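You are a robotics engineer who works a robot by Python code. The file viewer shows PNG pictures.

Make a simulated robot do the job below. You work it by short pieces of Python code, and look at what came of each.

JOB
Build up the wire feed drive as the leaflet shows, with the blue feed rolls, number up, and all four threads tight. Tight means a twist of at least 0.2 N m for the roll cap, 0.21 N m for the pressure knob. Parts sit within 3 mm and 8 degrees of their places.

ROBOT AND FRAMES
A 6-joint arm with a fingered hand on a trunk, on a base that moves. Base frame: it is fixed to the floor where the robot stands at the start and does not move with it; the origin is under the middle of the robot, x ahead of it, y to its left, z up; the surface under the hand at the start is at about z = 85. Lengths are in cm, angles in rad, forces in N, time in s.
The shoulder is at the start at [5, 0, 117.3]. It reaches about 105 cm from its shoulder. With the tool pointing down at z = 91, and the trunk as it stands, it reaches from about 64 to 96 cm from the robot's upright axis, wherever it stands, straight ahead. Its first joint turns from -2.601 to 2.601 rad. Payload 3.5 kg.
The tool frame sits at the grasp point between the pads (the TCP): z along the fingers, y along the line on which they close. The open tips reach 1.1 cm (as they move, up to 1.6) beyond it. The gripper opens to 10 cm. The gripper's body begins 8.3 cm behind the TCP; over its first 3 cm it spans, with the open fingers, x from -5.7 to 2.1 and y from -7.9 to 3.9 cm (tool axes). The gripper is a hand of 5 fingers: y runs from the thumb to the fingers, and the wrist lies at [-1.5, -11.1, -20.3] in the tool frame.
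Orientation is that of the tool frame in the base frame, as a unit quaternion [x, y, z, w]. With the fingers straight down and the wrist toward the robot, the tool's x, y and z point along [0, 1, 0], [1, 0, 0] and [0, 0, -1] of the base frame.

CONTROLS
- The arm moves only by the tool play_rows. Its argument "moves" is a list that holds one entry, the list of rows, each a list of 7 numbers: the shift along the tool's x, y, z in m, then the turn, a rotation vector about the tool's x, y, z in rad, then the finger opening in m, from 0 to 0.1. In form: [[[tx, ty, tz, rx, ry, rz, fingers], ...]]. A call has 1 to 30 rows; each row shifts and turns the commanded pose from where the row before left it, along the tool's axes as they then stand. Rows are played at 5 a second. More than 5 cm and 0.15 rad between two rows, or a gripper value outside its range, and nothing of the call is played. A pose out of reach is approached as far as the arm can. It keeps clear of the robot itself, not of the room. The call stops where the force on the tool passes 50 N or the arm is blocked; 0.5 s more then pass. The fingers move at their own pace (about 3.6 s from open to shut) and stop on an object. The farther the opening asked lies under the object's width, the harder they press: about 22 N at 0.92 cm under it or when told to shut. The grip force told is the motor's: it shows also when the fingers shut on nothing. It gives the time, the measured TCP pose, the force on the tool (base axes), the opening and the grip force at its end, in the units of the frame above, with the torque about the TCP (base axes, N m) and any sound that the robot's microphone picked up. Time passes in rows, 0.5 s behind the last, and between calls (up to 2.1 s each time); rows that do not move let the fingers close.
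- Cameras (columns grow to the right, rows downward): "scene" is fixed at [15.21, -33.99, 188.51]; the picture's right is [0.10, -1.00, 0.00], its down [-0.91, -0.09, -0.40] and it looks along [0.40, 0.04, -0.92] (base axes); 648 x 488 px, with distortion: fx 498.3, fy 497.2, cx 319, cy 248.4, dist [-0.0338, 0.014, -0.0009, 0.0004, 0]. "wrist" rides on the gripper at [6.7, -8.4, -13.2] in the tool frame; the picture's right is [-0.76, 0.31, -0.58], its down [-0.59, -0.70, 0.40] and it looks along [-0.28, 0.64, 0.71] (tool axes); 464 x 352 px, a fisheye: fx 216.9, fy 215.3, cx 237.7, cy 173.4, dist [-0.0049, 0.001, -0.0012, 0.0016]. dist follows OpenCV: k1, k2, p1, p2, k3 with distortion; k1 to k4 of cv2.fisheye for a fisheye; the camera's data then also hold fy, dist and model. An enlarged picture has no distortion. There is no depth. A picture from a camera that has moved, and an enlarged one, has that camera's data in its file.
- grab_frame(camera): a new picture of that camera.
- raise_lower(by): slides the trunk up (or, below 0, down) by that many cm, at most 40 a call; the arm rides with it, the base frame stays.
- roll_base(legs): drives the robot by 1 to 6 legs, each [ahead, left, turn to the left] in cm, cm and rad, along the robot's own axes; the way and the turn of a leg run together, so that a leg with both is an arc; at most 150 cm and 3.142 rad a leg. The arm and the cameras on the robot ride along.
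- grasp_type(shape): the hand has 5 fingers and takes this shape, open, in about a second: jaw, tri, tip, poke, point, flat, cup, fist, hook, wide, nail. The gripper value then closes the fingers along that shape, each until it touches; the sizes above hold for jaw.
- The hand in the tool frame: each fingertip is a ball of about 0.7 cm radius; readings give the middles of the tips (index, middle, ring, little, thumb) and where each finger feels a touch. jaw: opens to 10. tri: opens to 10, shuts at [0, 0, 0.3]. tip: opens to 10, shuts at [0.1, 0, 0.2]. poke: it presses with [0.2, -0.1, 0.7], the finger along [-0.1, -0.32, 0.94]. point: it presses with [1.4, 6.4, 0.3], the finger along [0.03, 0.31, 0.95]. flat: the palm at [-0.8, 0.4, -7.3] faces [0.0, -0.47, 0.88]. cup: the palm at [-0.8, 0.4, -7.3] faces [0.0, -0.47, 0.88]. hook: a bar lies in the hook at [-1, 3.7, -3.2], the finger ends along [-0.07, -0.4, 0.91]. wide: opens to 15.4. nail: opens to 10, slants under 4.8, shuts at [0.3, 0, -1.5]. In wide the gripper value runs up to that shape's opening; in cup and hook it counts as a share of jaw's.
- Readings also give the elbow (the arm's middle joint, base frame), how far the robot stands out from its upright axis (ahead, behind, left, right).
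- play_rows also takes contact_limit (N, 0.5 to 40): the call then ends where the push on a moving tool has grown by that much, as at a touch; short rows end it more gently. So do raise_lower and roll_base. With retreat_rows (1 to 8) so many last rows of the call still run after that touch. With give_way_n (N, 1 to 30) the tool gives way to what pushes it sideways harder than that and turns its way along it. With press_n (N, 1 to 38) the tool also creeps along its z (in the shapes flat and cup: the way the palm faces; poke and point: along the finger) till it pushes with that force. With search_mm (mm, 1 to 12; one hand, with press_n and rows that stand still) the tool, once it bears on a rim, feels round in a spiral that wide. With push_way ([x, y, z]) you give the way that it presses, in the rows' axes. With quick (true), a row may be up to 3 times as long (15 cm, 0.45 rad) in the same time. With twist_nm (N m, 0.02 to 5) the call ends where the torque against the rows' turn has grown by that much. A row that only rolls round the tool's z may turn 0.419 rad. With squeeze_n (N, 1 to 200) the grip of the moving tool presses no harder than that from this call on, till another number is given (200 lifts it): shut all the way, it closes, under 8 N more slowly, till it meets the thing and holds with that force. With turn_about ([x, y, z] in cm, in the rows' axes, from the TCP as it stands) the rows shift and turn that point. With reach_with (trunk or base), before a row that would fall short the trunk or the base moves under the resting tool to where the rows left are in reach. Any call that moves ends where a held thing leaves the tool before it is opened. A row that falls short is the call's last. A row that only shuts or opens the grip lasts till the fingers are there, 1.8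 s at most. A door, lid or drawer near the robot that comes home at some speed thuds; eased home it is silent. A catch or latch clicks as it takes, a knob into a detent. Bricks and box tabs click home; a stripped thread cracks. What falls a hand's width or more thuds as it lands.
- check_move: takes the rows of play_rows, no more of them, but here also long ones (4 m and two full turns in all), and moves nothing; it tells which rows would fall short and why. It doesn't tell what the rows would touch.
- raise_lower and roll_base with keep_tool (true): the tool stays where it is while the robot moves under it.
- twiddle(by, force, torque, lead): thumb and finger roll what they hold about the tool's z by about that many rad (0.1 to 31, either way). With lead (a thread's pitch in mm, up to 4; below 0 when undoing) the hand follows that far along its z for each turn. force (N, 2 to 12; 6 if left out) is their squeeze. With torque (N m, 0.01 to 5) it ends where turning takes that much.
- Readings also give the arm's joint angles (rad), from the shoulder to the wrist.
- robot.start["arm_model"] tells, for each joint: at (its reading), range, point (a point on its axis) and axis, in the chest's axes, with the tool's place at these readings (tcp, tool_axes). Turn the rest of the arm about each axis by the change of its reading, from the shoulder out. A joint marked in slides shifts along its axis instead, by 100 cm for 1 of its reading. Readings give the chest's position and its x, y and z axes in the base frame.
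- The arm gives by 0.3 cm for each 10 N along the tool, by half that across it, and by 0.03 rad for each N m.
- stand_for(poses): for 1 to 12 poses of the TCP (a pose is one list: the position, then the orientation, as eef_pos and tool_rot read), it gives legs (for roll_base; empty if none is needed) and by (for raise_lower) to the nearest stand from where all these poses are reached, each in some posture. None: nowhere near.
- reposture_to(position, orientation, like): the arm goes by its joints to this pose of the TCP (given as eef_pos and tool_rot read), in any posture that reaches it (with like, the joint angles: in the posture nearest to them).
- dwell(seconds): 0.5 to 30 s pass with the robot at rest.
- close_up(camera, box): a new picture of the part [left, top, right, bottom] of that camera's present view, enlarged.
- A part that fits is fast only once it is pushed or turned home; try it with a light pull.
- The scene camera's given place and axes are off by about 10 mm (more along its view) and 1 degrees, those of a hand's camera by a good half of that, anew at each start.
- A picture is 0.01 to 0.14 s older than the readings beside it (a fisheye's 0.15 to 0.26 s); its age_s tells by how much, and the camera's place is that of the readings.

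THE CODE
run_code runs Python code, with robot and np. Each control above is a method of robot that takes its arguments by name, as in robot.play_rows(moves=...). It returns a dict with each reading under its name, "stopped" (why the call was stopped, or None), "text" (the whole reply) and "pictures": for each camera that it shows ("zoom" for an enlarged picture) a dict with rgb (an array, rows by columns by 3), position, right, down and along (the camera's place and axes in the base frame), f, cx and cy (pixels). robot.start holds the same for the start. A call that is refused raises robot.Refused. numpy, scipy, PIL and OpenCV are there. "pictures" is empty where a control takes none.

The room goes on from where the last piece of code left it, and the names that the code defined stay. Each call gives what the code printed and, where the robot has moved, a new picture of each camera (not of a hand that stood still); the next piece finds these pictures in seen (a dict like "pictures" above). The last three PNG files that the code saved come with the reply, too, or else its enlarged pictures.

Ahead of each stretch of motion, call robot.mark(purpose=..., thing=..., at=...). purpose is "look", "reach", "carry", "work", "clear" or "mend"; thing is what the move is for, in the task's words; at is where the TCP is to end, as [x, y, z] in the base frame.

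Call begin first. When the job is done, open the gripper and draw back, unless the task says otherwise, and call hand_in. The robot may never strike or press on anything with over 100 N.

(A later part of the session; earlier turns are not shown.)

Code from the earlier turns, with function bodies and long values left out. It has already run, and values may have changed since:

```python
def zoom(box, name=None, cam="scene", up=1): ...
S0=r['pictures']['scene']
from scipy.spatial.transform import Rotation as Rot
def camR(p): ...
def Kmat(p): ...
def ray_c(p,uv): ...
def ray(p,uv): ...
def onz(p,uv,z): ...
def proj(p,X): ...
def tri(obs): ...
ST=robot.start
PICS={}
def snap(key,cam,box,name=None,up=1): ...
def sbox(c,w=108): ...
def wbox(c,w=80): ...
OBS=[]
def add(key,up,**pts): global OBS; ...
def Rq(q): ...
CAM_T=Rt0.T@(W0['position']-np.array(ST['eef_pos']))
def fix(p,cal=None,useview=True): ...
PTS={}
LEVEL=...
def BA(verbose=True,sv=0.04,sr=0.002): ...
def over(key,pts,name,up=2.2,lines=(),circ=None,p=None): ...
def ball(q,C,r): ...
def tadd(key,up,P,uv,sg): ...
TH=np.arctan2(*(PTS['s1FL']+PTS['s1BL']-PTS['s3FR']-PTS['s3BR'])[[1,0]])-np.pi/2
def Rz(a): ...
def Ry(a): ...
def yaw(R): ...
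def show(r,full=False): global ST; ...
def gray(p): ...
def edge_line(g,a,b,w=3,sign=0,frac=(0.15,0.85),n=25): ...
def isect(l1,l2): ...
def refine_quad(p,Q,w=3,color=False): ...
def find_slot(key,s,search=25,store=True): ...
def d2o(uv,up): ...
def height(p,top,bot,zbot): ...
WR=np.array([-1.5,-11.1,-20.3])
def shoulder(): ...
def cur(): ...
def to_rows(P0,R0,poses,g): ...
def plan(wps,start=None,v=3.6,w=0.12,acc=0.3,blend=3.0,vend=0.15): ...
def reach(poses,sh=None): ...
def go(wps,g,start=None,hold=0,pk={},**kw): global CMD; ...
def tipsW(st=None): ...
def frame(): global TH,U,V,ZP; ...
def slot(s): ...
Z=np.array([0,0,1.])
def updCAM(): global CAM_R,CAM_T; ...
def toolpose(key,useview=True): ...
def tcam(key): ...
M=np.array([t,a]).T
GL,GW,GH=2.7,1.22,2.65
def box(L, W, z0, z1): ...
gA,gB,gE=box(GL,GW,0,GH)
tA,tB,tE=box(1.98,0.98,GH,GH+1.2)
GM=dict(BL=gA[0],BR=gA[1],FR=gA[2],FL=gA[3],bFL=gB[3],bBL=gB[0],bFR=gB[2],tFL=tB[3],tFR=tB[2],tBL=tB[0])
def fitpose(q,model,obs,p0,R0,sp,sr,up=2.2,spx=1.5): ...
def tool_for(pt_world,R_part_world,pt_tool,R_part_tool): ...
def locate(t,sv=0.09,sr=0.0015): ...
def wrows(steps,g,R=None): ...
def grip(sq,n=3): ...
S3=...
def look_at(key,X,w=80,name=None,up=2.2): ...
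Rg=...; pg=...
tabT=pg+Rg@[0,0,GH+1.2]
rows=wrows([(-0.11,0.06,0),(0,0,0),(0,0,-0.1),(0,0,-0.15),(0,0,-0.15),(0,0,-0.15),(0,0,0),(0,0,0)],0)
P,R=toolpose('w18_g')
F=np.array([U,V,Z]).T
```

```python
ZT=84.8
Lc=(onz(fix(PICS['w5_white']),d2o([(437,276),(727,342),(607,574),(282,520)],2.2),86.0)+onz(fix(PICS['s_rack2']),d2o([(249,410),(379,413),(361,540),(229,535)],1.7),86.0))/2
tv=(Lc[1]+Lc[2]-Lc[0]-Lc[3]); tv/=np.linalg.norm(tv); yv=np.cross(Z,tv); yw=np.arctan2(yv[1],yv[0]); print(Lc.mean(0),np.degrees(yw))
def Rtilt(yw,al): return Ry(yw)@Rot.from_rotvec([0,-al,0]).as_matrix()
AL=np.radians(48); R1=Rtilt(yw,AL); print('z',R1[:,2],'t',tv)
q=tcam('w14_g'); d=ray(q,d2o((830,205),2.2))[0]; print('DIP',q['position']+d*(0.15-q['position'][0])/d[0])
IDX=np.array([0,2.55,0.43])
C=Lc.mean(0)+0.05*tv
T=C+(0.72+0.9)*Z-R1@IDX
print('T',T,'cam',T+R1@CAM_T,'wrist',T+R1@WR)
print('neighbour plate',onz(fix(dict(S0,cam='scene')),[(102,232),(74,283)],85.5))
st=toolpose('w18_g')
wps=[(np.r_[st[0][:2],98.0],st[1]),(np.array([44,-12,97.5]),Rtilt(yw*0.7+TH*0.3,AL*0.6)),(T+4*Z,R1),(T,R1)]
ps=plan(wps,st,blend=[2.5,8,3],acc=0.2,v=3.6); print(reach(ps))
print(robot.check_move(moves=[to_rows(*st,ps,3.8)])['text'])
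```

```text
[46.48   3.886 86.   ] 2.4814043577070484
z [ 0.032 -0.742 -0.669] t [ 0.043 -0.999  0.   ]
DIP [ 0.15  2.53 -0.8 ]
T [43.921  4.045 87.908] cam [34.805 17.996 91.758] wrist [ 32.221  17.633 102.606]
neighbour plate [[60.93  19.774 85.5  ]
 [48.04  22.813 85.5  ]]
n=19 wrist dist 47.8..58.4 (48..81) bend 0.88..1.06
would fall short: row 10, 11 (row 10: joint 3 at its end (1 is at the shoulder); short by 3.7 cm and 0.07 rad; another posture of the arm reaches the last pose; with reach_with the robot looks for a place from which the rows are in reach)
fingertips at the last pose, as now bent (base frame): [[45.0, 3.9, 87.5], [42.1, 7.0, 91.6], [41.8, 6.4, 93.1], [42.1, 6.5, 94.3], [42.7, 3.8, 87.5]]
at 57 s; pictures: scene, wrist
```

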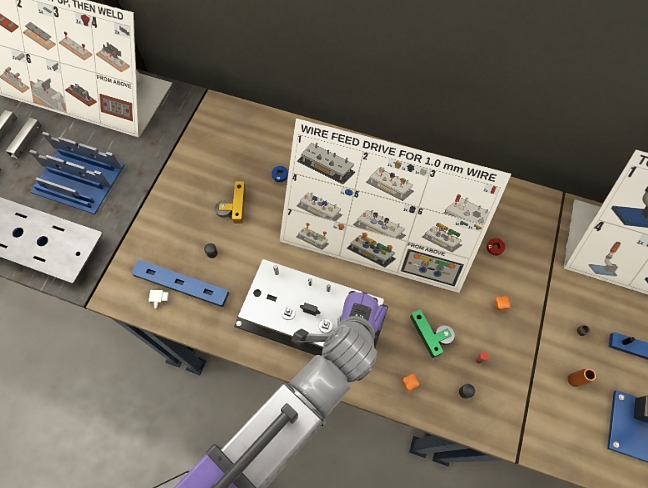

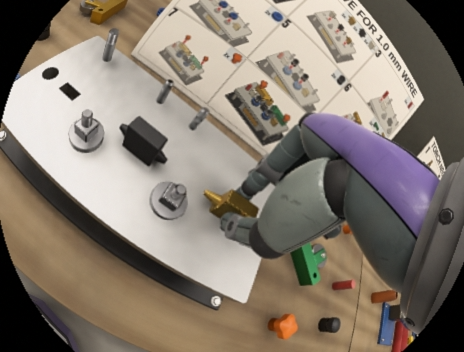

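```python
wps[1]=(np.array([48.5,-13,97.5]),wps[1][1])
ps=plan(wps,st,blend=[2.5,8,3],acc=0.2,v=3.6); print(reach(ps))
txt=robot.check_move(moves=[to_rows(*st,ps,3.8)])['text']; print(txt)
if txt.startswith('every'):
    robot.mark(purpose="clear",thing="brass wire guide",at=list(st[0]+4*Z))
    r=robot.play_rows(moves=[[[0,0,0,0,0,0,0.024]]]); print(r['grip_width'],r['time_s'],r['stopped'])
    robot.mark(purpose="mend",thing="fallen white wire guide",at=list(T))
    r=go(wps,3.7,start=st,pk=dict(blend=[2.5,8,3],acc=0.2,v=3.6),hold=2)
    snap('w19_g','wrist',wbox((232,200),100),'a.png',2.2)
    snap('s19','scene',sbox((158,297),70),'b.png',1.5)
    snap('s19b','scene',sbox((335,318),80),'c.png',1.5)
```

```text
n=20 wrist dist 50.7..58.4 (48..81) bend 0.88..1.06
every row is in reach
fingertips at the last pose, as now bent (base frame): [[45.1, 3.9, 87.4], [42.2, 7.0, 91.6], [41.8, 6.4, 93.0], [42.1, 6.5, 94.2], [42.8, 3.8, 87.4]]
2.29 58.5 None
n=22 wrist dist 50.7..58.4 (48..81) bend 0.88..1.06
time_s: 63.6
eef_pos: [43.9, 4.0, 87.7]
tool_rot: [0.634, 0.657, -0.281, 0.296]
wrist_force: [0.4, -0.2, -1.0]
mean force: [-0.01, 0.24, -0.11]
wrist_torque: [0.02, 0.01, 0.01]
grip_width: 2.99
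grip_force: 0.2
fingertips: [[0.0, 2.49, 0.41], [-0.87, -1.26, -3.33], [-2.42, -1.71, -4.13], [-3.36, -1.61, -4.82], [-0.02, -2.65, 0.3]]
joint angles: [-0.384, 1.285, 0.0, 0.047, -1.086, -1.047, 0.524]
joints allow a turn about the tool's z of: [1.745, -1.571]
robot x, y, heading: [-19.58, -1.69, 0.005]
chest position: [-19.67, -1.36, 117.24]
err [-0.021 -0.045 -0.208] [-0.003 -0.006 -0.005]
at 65 s; pictures: scene, wrist, a.png, b.png, c.png
```

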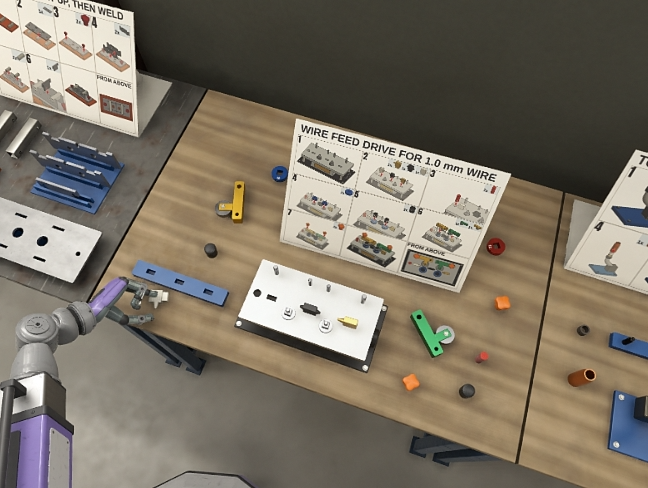

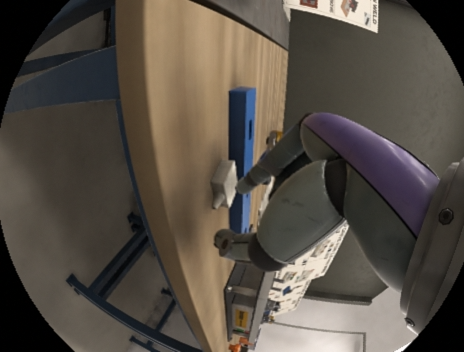

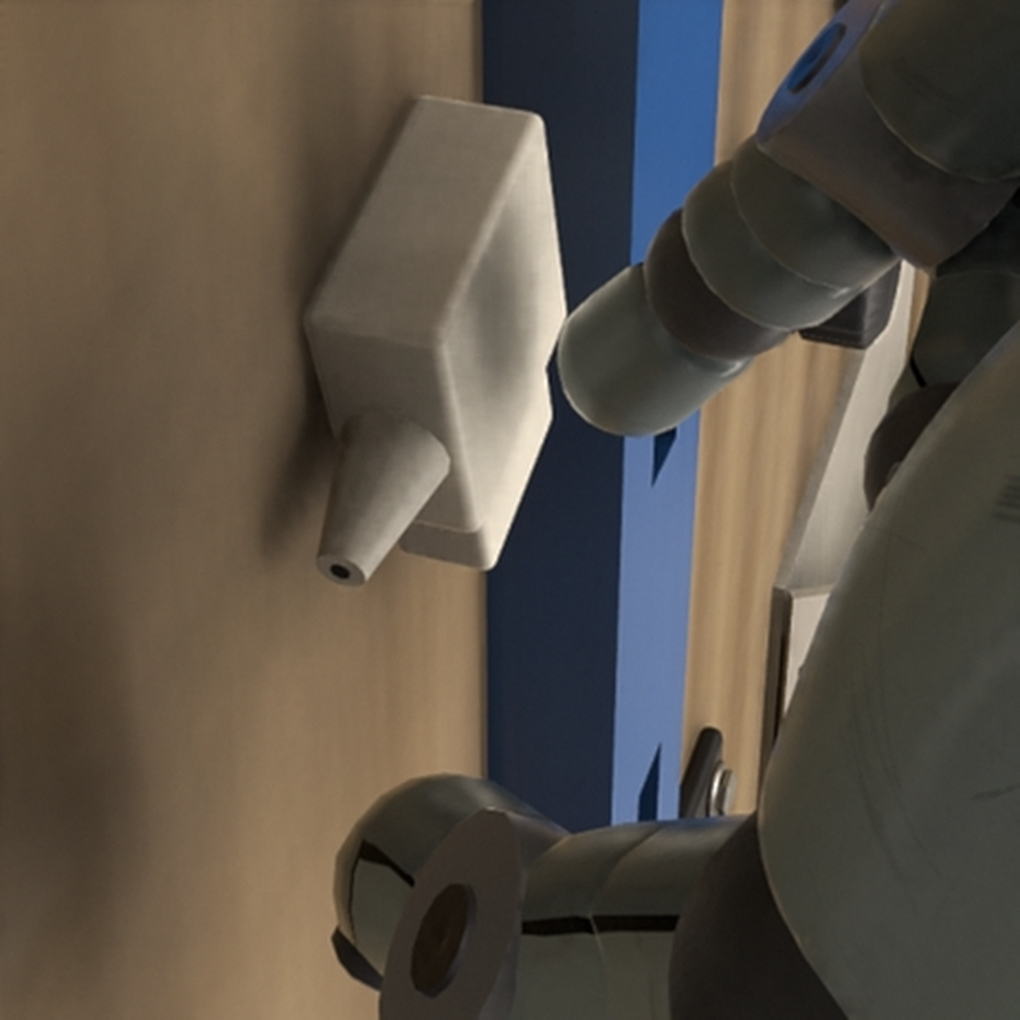

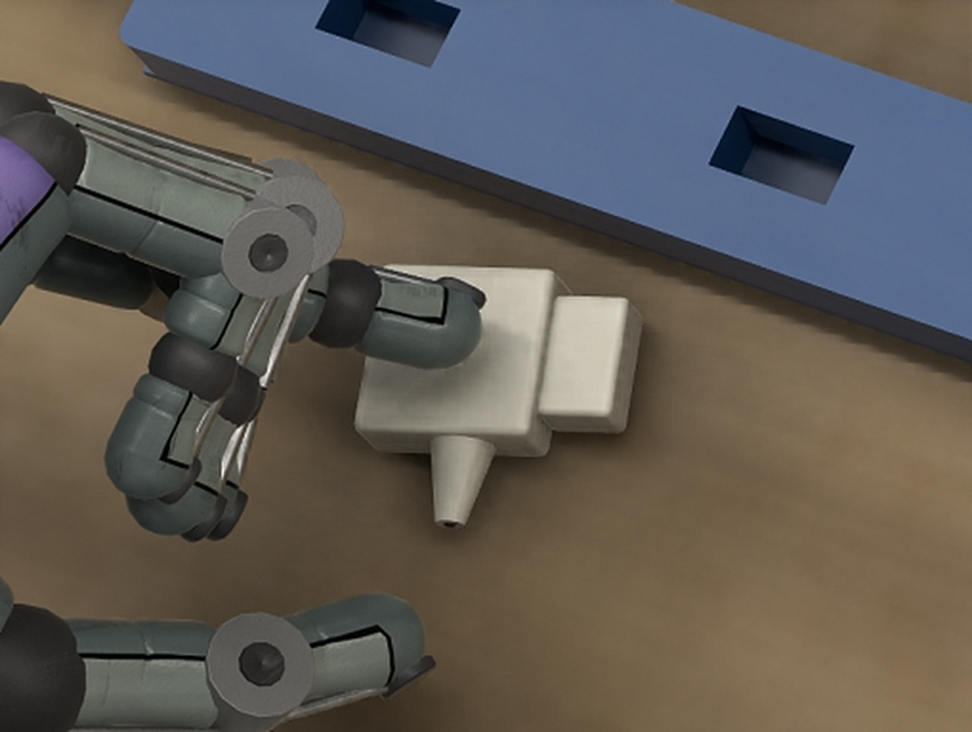

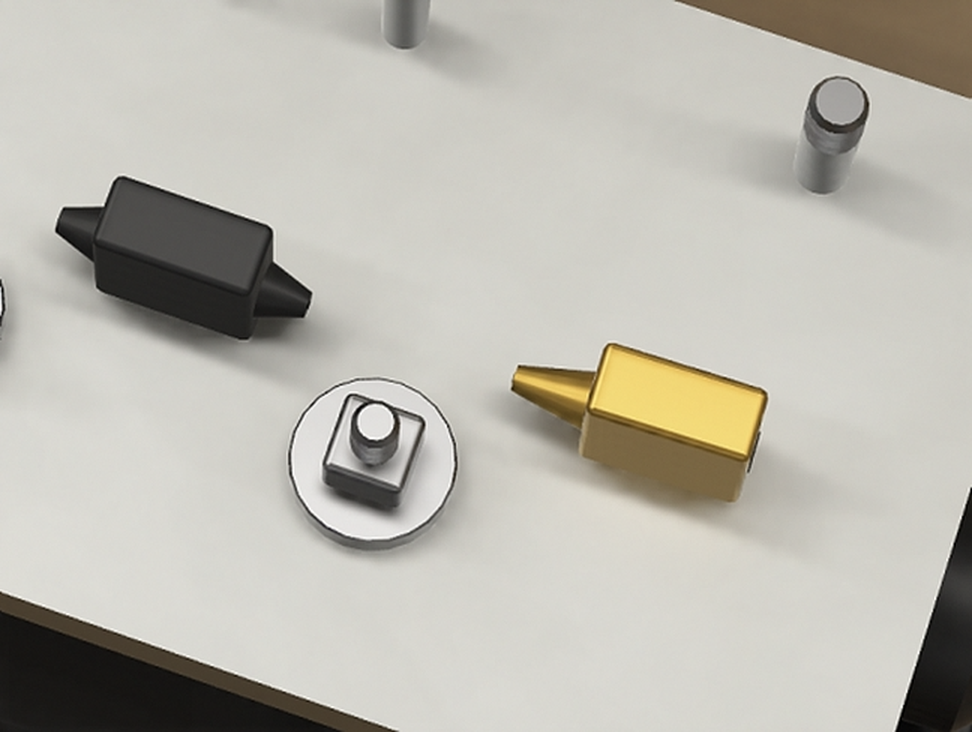

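```python
add('w19_g',2.2,l0=(542,114),l3=(440,346),l2=(481,531),l1=(567,312),r2FR=(653,488),r3BL=(661,739))
add('s_rack2',1.7,r2BL=(512,293),r2BR=(598,322),r2FR=(578,366),r2FL=(490,336),r3BL=(805,394),r3BR=(892,424),r3FR=(873,469),r3FL=(785,438))
add('w5_rack',2.2,r2BL=(583,405),r2BR=(701,477),r2FR=(661,530),r2FL=(536,459))
add('w8_g',2.2,r3BL=(191,604),r3FL=(132,724),r3FR=(356,866))
LEVEL.append(['r2BL','r2BR','r2FR','r2FL','r3BL','r3BR','r3FR','r3FL'])
BA(sv=0.09); frame(); updCAM(); F=np.array([U,V,Z]).T
for n in ['l0','l2','r2FR','wBL','gBig']: print(n,PTS[n])
P,R=toolpose('w19_g')
for a,b in (((435,323),(632,362)),((372,645),(442,880))):
    X,e=tri([(fix(PICS['s19']),d2o(a,1.5)),(fix(PICS['w19_g']),d2o(b,2.2))]); print(X,e,R.T@(X-P))
print('l3 bottom',height(fix(PICS['w19_g']),d2o((302,320),2.2),d2o((440,346),2.2),PTS['l3'][2]))
```

```text
s_rack2 rms 0.05 [('l2', np.float64(0.145)), ('l3', np.float64(0.067))]
w0_plR rms 0.026 [('pinR', np.float64(0.068))]
w0_plate rms 0.041 [('studL', np.float64(0.073))]
w5_white rms 0.046 [('l3', np.float64(0.077))]
tool w0_green [0.63 5.46 0.05] [-0.086  0.1    0.013]
tool w0_cap [-1.06  5.73  0.47] [-0.123  0.032  0.015]
tool w0_cap [-2.76  5.73  0.03] [-0.062  0.099  0.01 ]
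tool w0_thumb [ 0.   -5.83  0.26] [ 0.062  0.064 -0.025]
tool w2_g [0.85 2.72 0.4 ] [ 0.016 -0.09   0.002]
tool w2_g [-0.89  2.75  0.41] [ 0.008 -0.025  0.001]
tool w2_g [ 0.   -2.86  0.3 ] [0.057 0.01  0.   ]
cost 80.29897771147937
scene [-0.614 -0.357 -1.126  0.001  0.015  0.013] [0.279 0.263 0.208 0.003 0.002 0.001]
wrist [-0.149  0.494  0.33  -0.002  0.004  0.006] [0.053 0.056 0.15  0.002 0.002 0.001]
view 53.2 [ 0.024 -0.041 -0.022  0.    -0.    -0.001]
view 55.0 [ 0.068 -0.099 -0.011 -0.    -0.    -0.001]
view 56.7 [-0.075  0.029 -0.036 -0.     0.     0.001]
view 63.6 [-0.061  0.121  0.008 -0.001 -0.001  0.   ]
TH -14.84775905839889 ZP 91.49745945897851
CAM_T [  6.725  -8.502 -13.232] [0.076 0.082 0.106] 20
l0 [47.732  5.436 86.258]
l2 [45.141  2.548 86.259]
r2FR [49.172 -1.561 86.626]
wBL [50.874  0.503 89.334]
gBig [ 46.024 -53.114  87.317]
[46.411  3.89  87.43 ] [0.038 0.038] [0.055 2.515 0.531]
[41.247  3.779 87.449] [0.017 0.017] [ 0.081 -2.649  0.432]
l3 bottom [44.977  5.26  85.042]
at 65 s; pictures: none, as the robot has not moved
```

```python
ZT=84.95
P,R=cur()
def brows(steps,g,R=None):
    R=cur()[1] if R is None else R
    return [[*map(float,R.T@np.array(s,float)/100),0,0,0,g/100] for s in steps]
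robot.mark(purpose="mend",thing="fallen white wire guide",at=list(P-0.6*Z-1.2*yv))
r=show(robot.play_rows(moves=[brows([-0.2*Z,-0.15*Z,-0.1*Z,-0.1*Z,-0.1*Z,-0.1*Z,-0.1*Z,-0.1*Z],3.7)],contact_limit=2))
if r['stopped']:
    r=show(robot.play_rows(moves=[brows([0*Z]+[-d*yv for d in (0.1,0.2,0.25,0.25,0.25,0.15)],3.7)],press_n=2.5,push_way=list(map(float,R.T@-Z))))
snap('w20_g','wrist',wbox((232,200),100),'a.png',2.2)
snap('s20','scene',sbox((158,297),70),'b.png',1.5)
```

```text
time_s: 67.1
eef_pos: [43.95, 3.88, 87.2]
tool_rot: [0.634, 0.657, -0.281, 0.296]
wrist_force: [0.2, 0.9, -0.6]
wrist_torque: [0.0, 0.02, 0.01]
grip_width: 3.96
grip_force: 0.1
fingertips: [[-0.06, 2.64, 0.29], [-0.87, -1.26, -3.33], [-2.42, -1.71, -4.13], [-3.36, -1.61, -4.82], [-0.02, -2.65, 0.3]]
joint angles: [-0.38, 1.274, 0.0, 0.047, -1.089, -1.038, 0.532]
joints allow a turn about the tool's z of: [1.745, -1.571]
robot x, y, heading: [-19.58, -1.69, 0.005]
chest position: [-19.66, -1.36, 117.24]
stopped in row 6: the force on the tool changed by as much as was asked; the commanded pose now lies on the row's line, as far along as the tool got
time_s: 69.0
eef_pos: [42.75, 3.93, 87.25]
tool_rot: [0.633, 0.657, -0.28, 0.298]
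wrist_force: [0.0, -0.5, 2.8]
wrist_torque: [0.0, -0.1, 0.02]
grip_width: 3.07
grip_force: 0.0
fingertips: [[0.0, 2.63, 0.35], [-0.87, -1.26, -3.33], [-2.42, -1.71, -4.13], [-3.36, -1.61, -4.82], [-0.02, -2.65, 0.3]]
touch: [[0.23, 2.92, 0.95], -, -, -, -]
joint angles: [-0.391, 1.267, 0.0, 0.037, -1.098, -1.042, 0.546]
joints allow a turn about the tool's z of: [1.745, -1.571]
robot x, y, heading: [-19.58, -1.69, 0.005]
chest position: [-19.69, -1.37, 117.24]
at 69 s; pictures: scene, wrist, a.png, b.png
```

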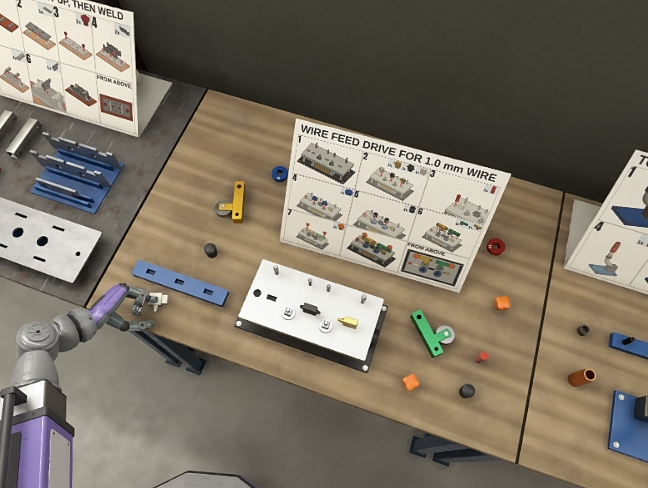

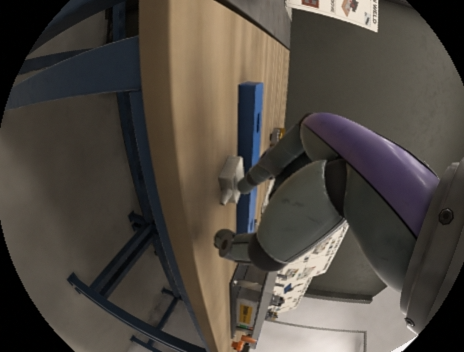

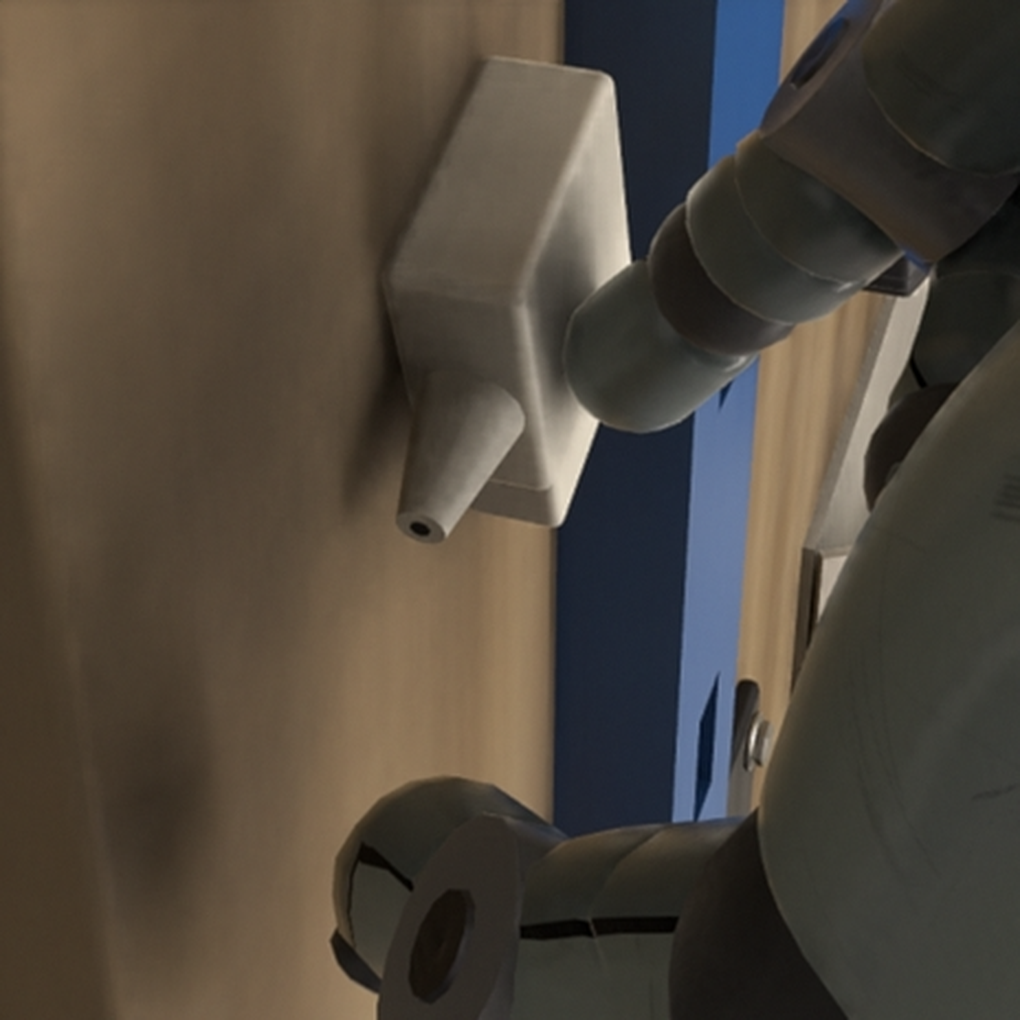

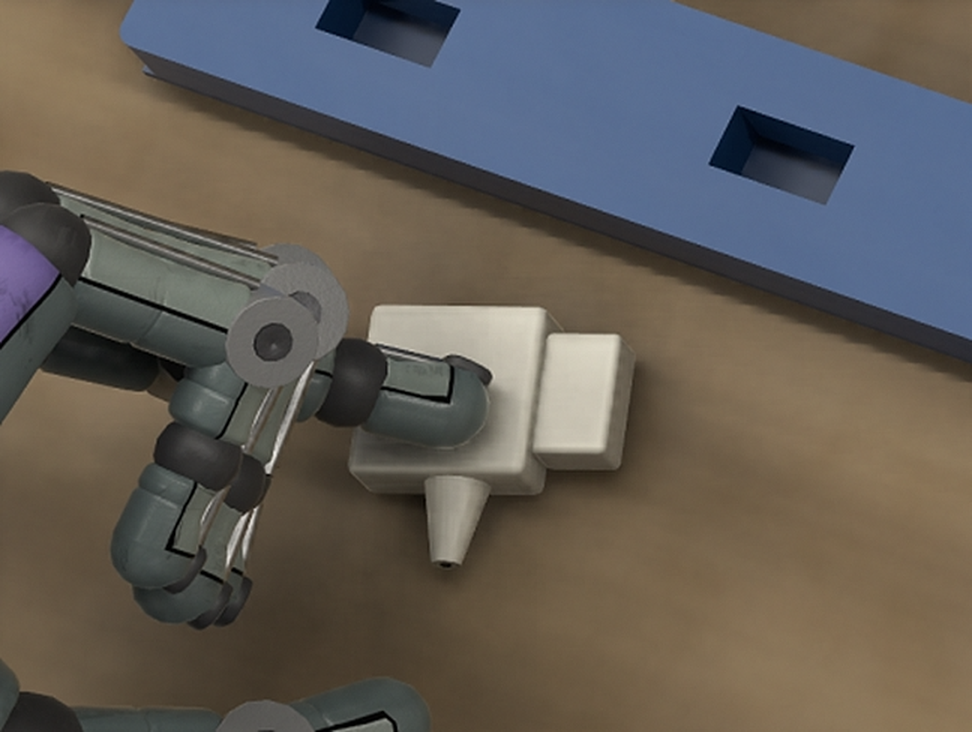

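```python
snap('s20','scene',sbox((158,297),70))
Q=refine_quad(PICS['s20'],d2o([(372,304),(550,308),(526,474),(347,470)],1.5),w=2); print((Q+.5)*1.5-.5)
Lc=onz(fix(PICS['s20']),d2o([(372,304),(551,308),(527,477),(347,473)],1.5),86.17)
tv=(Lc[1]+Lc[2]-Lc[0]-Lc[3]); print(np.linalg.norm(tv)/2); tv/=np.linalg.norm(tv); yv=np.cross(Z,tv); yw=np.arctan2(yv[1],yv[0]); print(Lc.mean(0),np.degrees(yw))
top=(Lc[0]+Lc[3])/2
R1=Rtilt(yw-0.02,AL)
T=top+0.52*tv-R1@np.array([0.03,-0.03,0.42]); T[2]=86.5
P,R=cur(); print(P,T)
robot.mark(purpose="mend",thing="fallen white wire guide",at=[T[0],T[1],86.05])
r=go([(P+0.7*Z,R),(np.r_[T[:2],P[2]+0.7],R1),(T,R1)],3.7,pk=dict(v=1.0,blend=0.5,acc=0.4),hold=2)
snap('w21_g','wrist',wbox((232,205),100),'a.png',2.2)
snap('s21','scene',sbox((158,297),70),'b.png',1.5)
```

```text
[[373.538 304.628]
 [551.718 306.584]
 [529.22  472.193]
 [346.138 471.853]]
2.841009637384008
[45.751  3.915 86.17 ] 3.30354084965676
[42.75  3.93 87.25] [45.718  5.107 86.5  ]
n=10 wrist dist 51.7..55.1 (48..81) bend 1.05..1.06
time_s: 71.2
eef_pos: [45.71, 4.86, 86.28]
tool_rot: [0.632, 0.66, -0.284, 0.291]
wrist_force: [-0.4, 0.1, 0.5]
mean force: [0.03, 0.37, 0.14]
wrist_torque: [0.0, -0.01, -0.02]
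grip_width: 3.94
grip_force: 0.1
fingertips: [[-0.03, 2.54, 0.33], [-0.87, -1.26, -3.33], [-2.42, -1.71, -4.13], [-3.36, -1.61, -4.82], [-0.02, -2.65, 0.3]]
joint angles: [-0.384, 1.274, 0.0, 0.072, -1.075, -1.044, 0.524]
joints allow a turn about the tool's z of: [1.745, -1.571]
robot x, y, heading: [-19.58, -1.69, 0.005]
chest position: [-19.66, -1.36, 117.24]
err [-0.008 -0.247 -0.22 ] [0.    0.007 0.003]
at 71 s; pictures: scene, wrist, a.png, b.png
```

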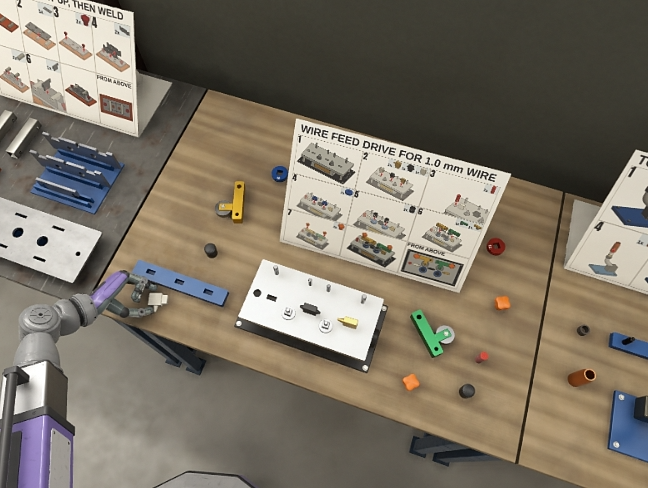

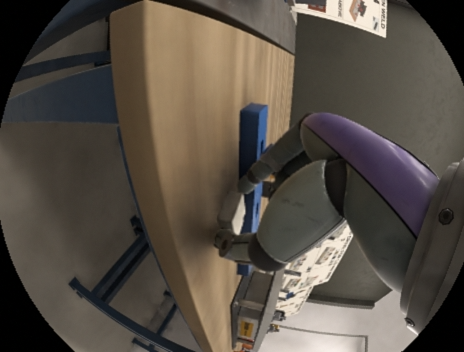

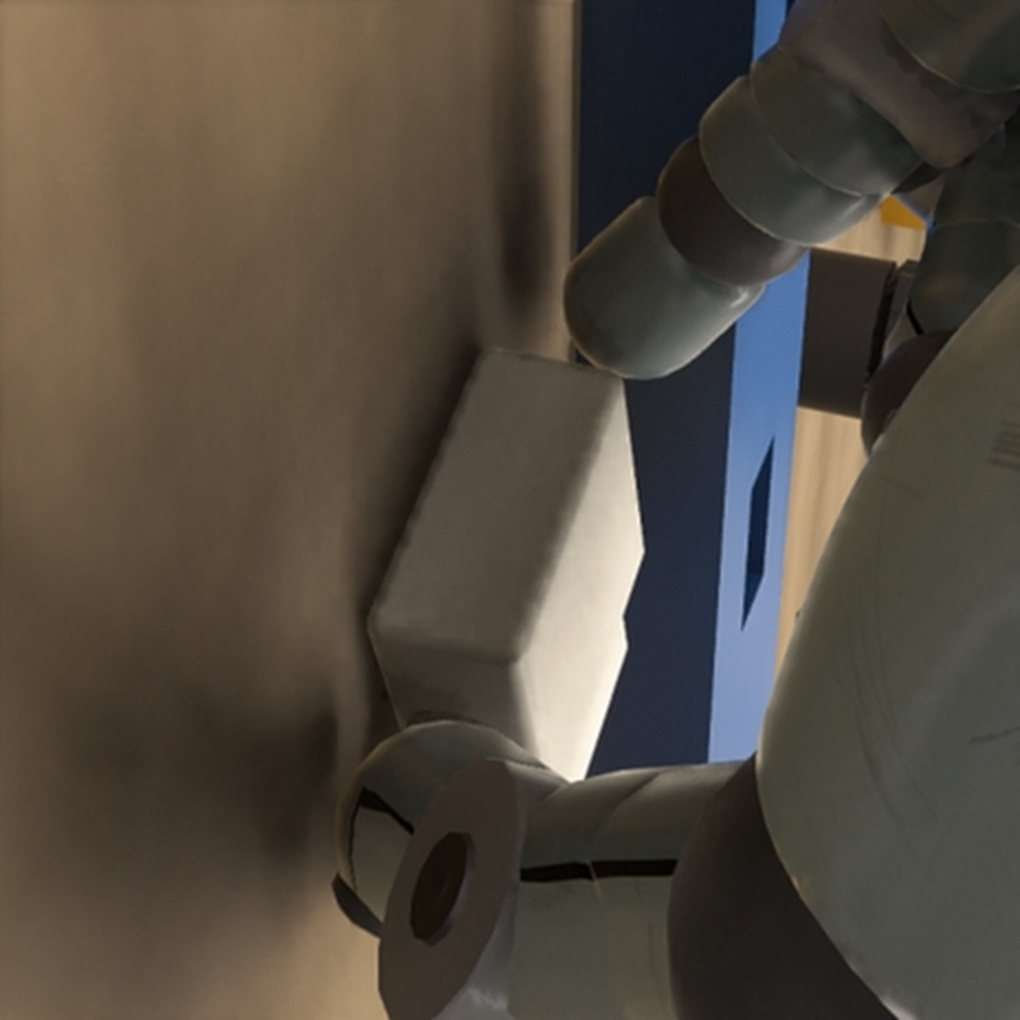

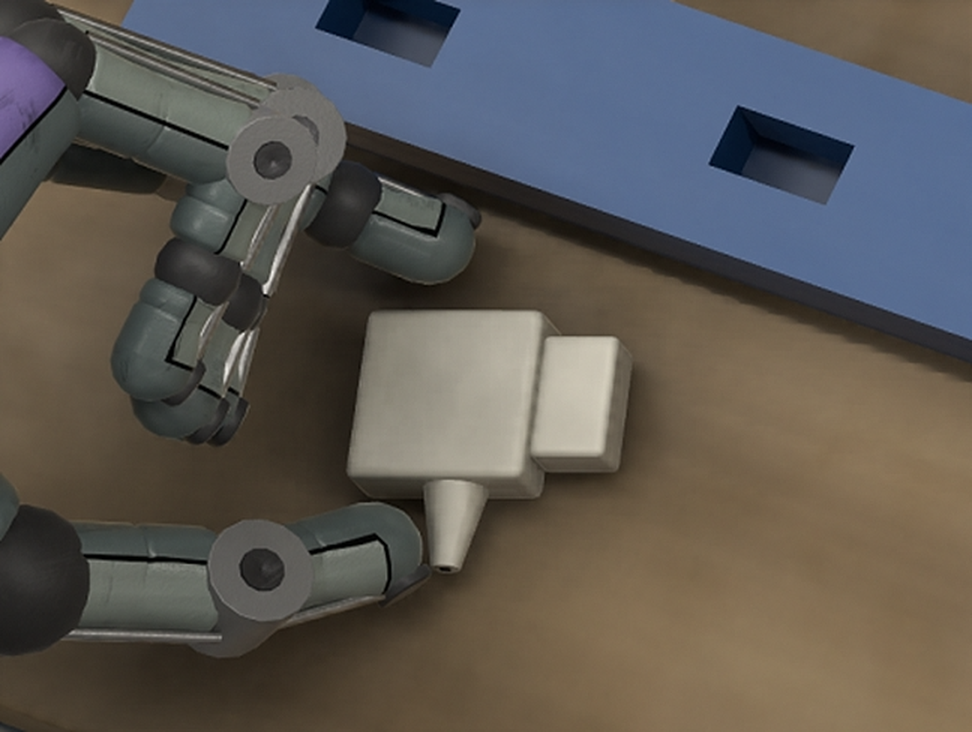

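```python
Lc=onz(fix(PICS['s21']),d2o([(369,309),(547,310),(524,479),(345,476)],1.5),86.17)
tv=(Lc[1]+Lc[2]-Lc[0]-Lc[3]); tv/=np.linalg.norm(tv); yv=np.cross(Z,tv); yw=np.arctan2(yv[1],yv[0]); top=(Lc[0]+Lc[3])/2; print(top,np.degrees(yw))
for i in range(4): PTS['m%d'%i]=Lc[i]
add('w21_g',2.2,r2BL=(774,434),r2FR=(742,630),m3=(516,664),m1=(645,551)); locate(ST['time_s'])
P,R=toolpose('w21_g'); print(P)
for a,b in (((432,240),(640,304)),((372,551),(443,826))):
    X,e=tri([(fix(PICS['s21']),d2o(a,1.5)),(fix(PICS['w21_g']),d2o(b,2.2))]); print(X,e,R.T@(X-P),'t,y,z',(X-top)@np.array([tv,yv,Z]).T)
OBS=[o for o in OBS if o[1] not in('m1','m3')]
```

```text
[45.6    5.358 86.17 ] 3.969613350098219
view 71.2 [-0.055  0.098  0.004 -0.002 -0.002 -0.002] cost 17.9 4
[45.793  4.951 86.271]
[48.267  4.797 85.94 ] [0.008 0.008] [0.074 2.469 0.394] t,y,z [ 0.744  2.622 -0.23 ]
[43.119  4.644 85.959] [0.01 0.01] [ 0.102 -2.681  0.374] t,y,z [ 0.54  -2.524 -0.211]
at 71 s; pictures: none, as the robot has not moved
```

```python
P,R=cur()
r=show(robot.play_rows(moves=[brows([-0.1*Z-0.1*tv,-0.1*Z,-0.08*Z,-0.08*Z,-0.08*Z,-0.08*Z,-0.08*Z],3.7)],contact_limit=2.5))
r=show(robot.play_rows(moves=[[[0,0,0,0,0,0,0.0]]*3],squeeze_n=5,press_n=1.5,push_way=list(map(float,R.T@-Z))))
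snap('w22_g','wrist',wbox((232,205),100),'a.png',2.2)
snap('s22','scene',sbox((158,297),70),'b.png',1.5)
```

```text
time_s: 72.8
eef_pos: [45.8, 5.11, 85.99]
tool_rot: [0.632, 0.66, -0.284, 0.291]
wrist_force: [-0.5, -0.9, 1.1]
wrist_torque: [-0.03, 0.07, 0.0]
grip_width: 3.98
grip_force: 0.0
fingertips: [[-0.03, 2.54, 0.33], [-0.87, -1.26, -3.33], [-2.42, -1.71, -4.13], [-3.36, -1.61, -4.82], [-0.08, -2.62, 0.27]]
touch: [-, -, -, -, [0.33, -2.91, 1.21]]
joint angles: [-0.386, 1.269, 0.0, 0.072, -1.077, -1.044, 0.529]
joints allow a turn about the tool's z of: [1.745, -1.571]
robot x, y, heading: [-19.58, -1.69, 0.005]
chest position: [-19.67, -1.37, 117.24]
stopped in row 5: the force on the tool changed by as much as was asked; the commanded pose now lies on the row's line, as far along as the tool got
time_s: 74.5
eef_pos: [45.84, 5.13, 85.94]
tool_rot: [0.632, 0.66, -0.284, 0.291]
wrist_force: [-0.5, -0.4, 1.4]
mean force: [-0.28, -0.04, 0.66]
wrist_torque: [-0.04, 0.06, -0.03]
grip_width: 2.76
grip_force: 3.2
fingertips: [[-0.01, 1.78, 0.47], [-0.84, -1.44, -4.05], [-2.35, -1.88, -4.76], [-3.32, -1.71, -5.56], [-0.12, -2.15, 0.16]]
touch: [[-0.05, 1.37, 0.42], -, -, -, [-0.05, -1.66, 0.54]]
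joint angles: [-0.386, 1.269, 0.0, 0.073, -1.077, -1.044, 0.529]
joints allow a turn about the tool's z of: [1.745, -1.571]
robot x, y, heading: [-19.58, -1.69, 0.005]
chest position: [-19.68, -1.36, 117.25]
at 75 s; pictures: scene, wrist, a.png, b.png
```

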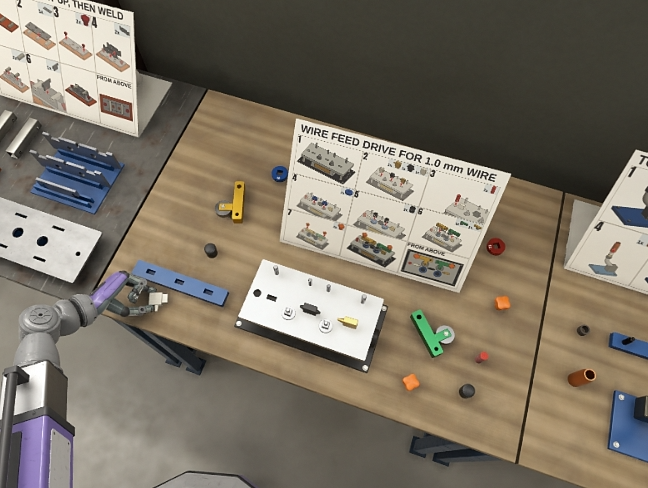

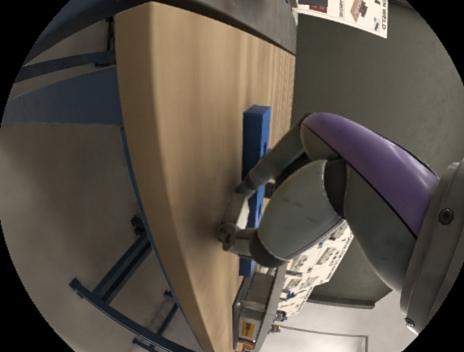

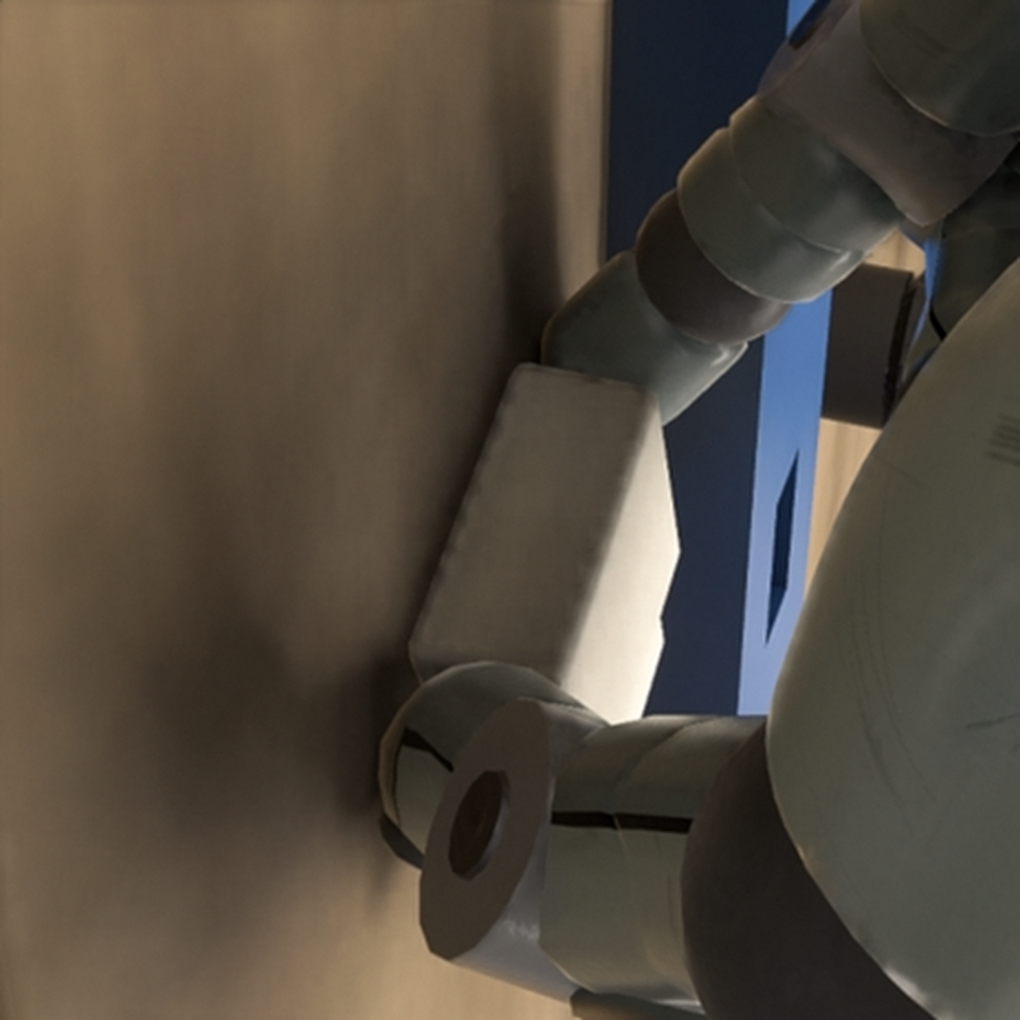

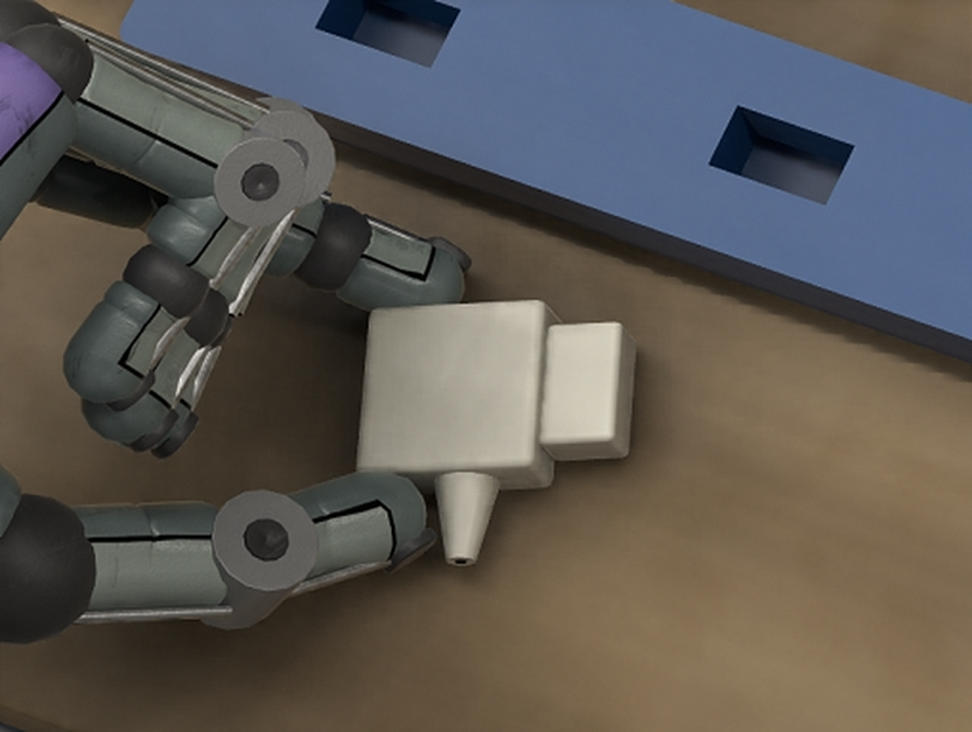

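```python
r=show(robot.play_rows(moves=[brows([0*Z,0*Z,0.15*Z,0.25*Z,0.25*Z,0*Z],0)]))
snap('w23_g','wrist',wbox((232,205),100),'a.png',2.2)
snap('s23','scene',sbox((158,297),70),'b.png',1.5)
```

```text
time_s: 75.9
eef_pos: [45.86, 5.1, 86.73]
tool_rot: [0.633, 0.659, -0.283, 0.29]
wrist_force: [-0.2, -0.1, -0.2]
wrist_torque: [0.0, 0.02, -0.01]
grip_width: 2.76
grip_force: 3.3
fingertips: [[-0.01, 1.78, 0.47], [-1.01, -1.5, -4.0], [-2.35, -1.88, -4.76], [-3.32, -1.71, -5.59], [-0.12, -2.15, 0.16]]
touch: [[-0.01, 1.36, 0.48], -, -, -, [-0.09, -1.5, 0.38]]
joint angles: [-0.386, 1.281, 0.0, 0.07, -1.072, -1.047, 0.518]
joints allow a turn about the tool's z of: [1.745, -1.571]
robot x, y, heading: [-19.58, -1.69, 0.005]
chest position: [-19.66, -1.36, 117.24]
at 76 s; pictures: scene, wrist, a.png, b.png
```

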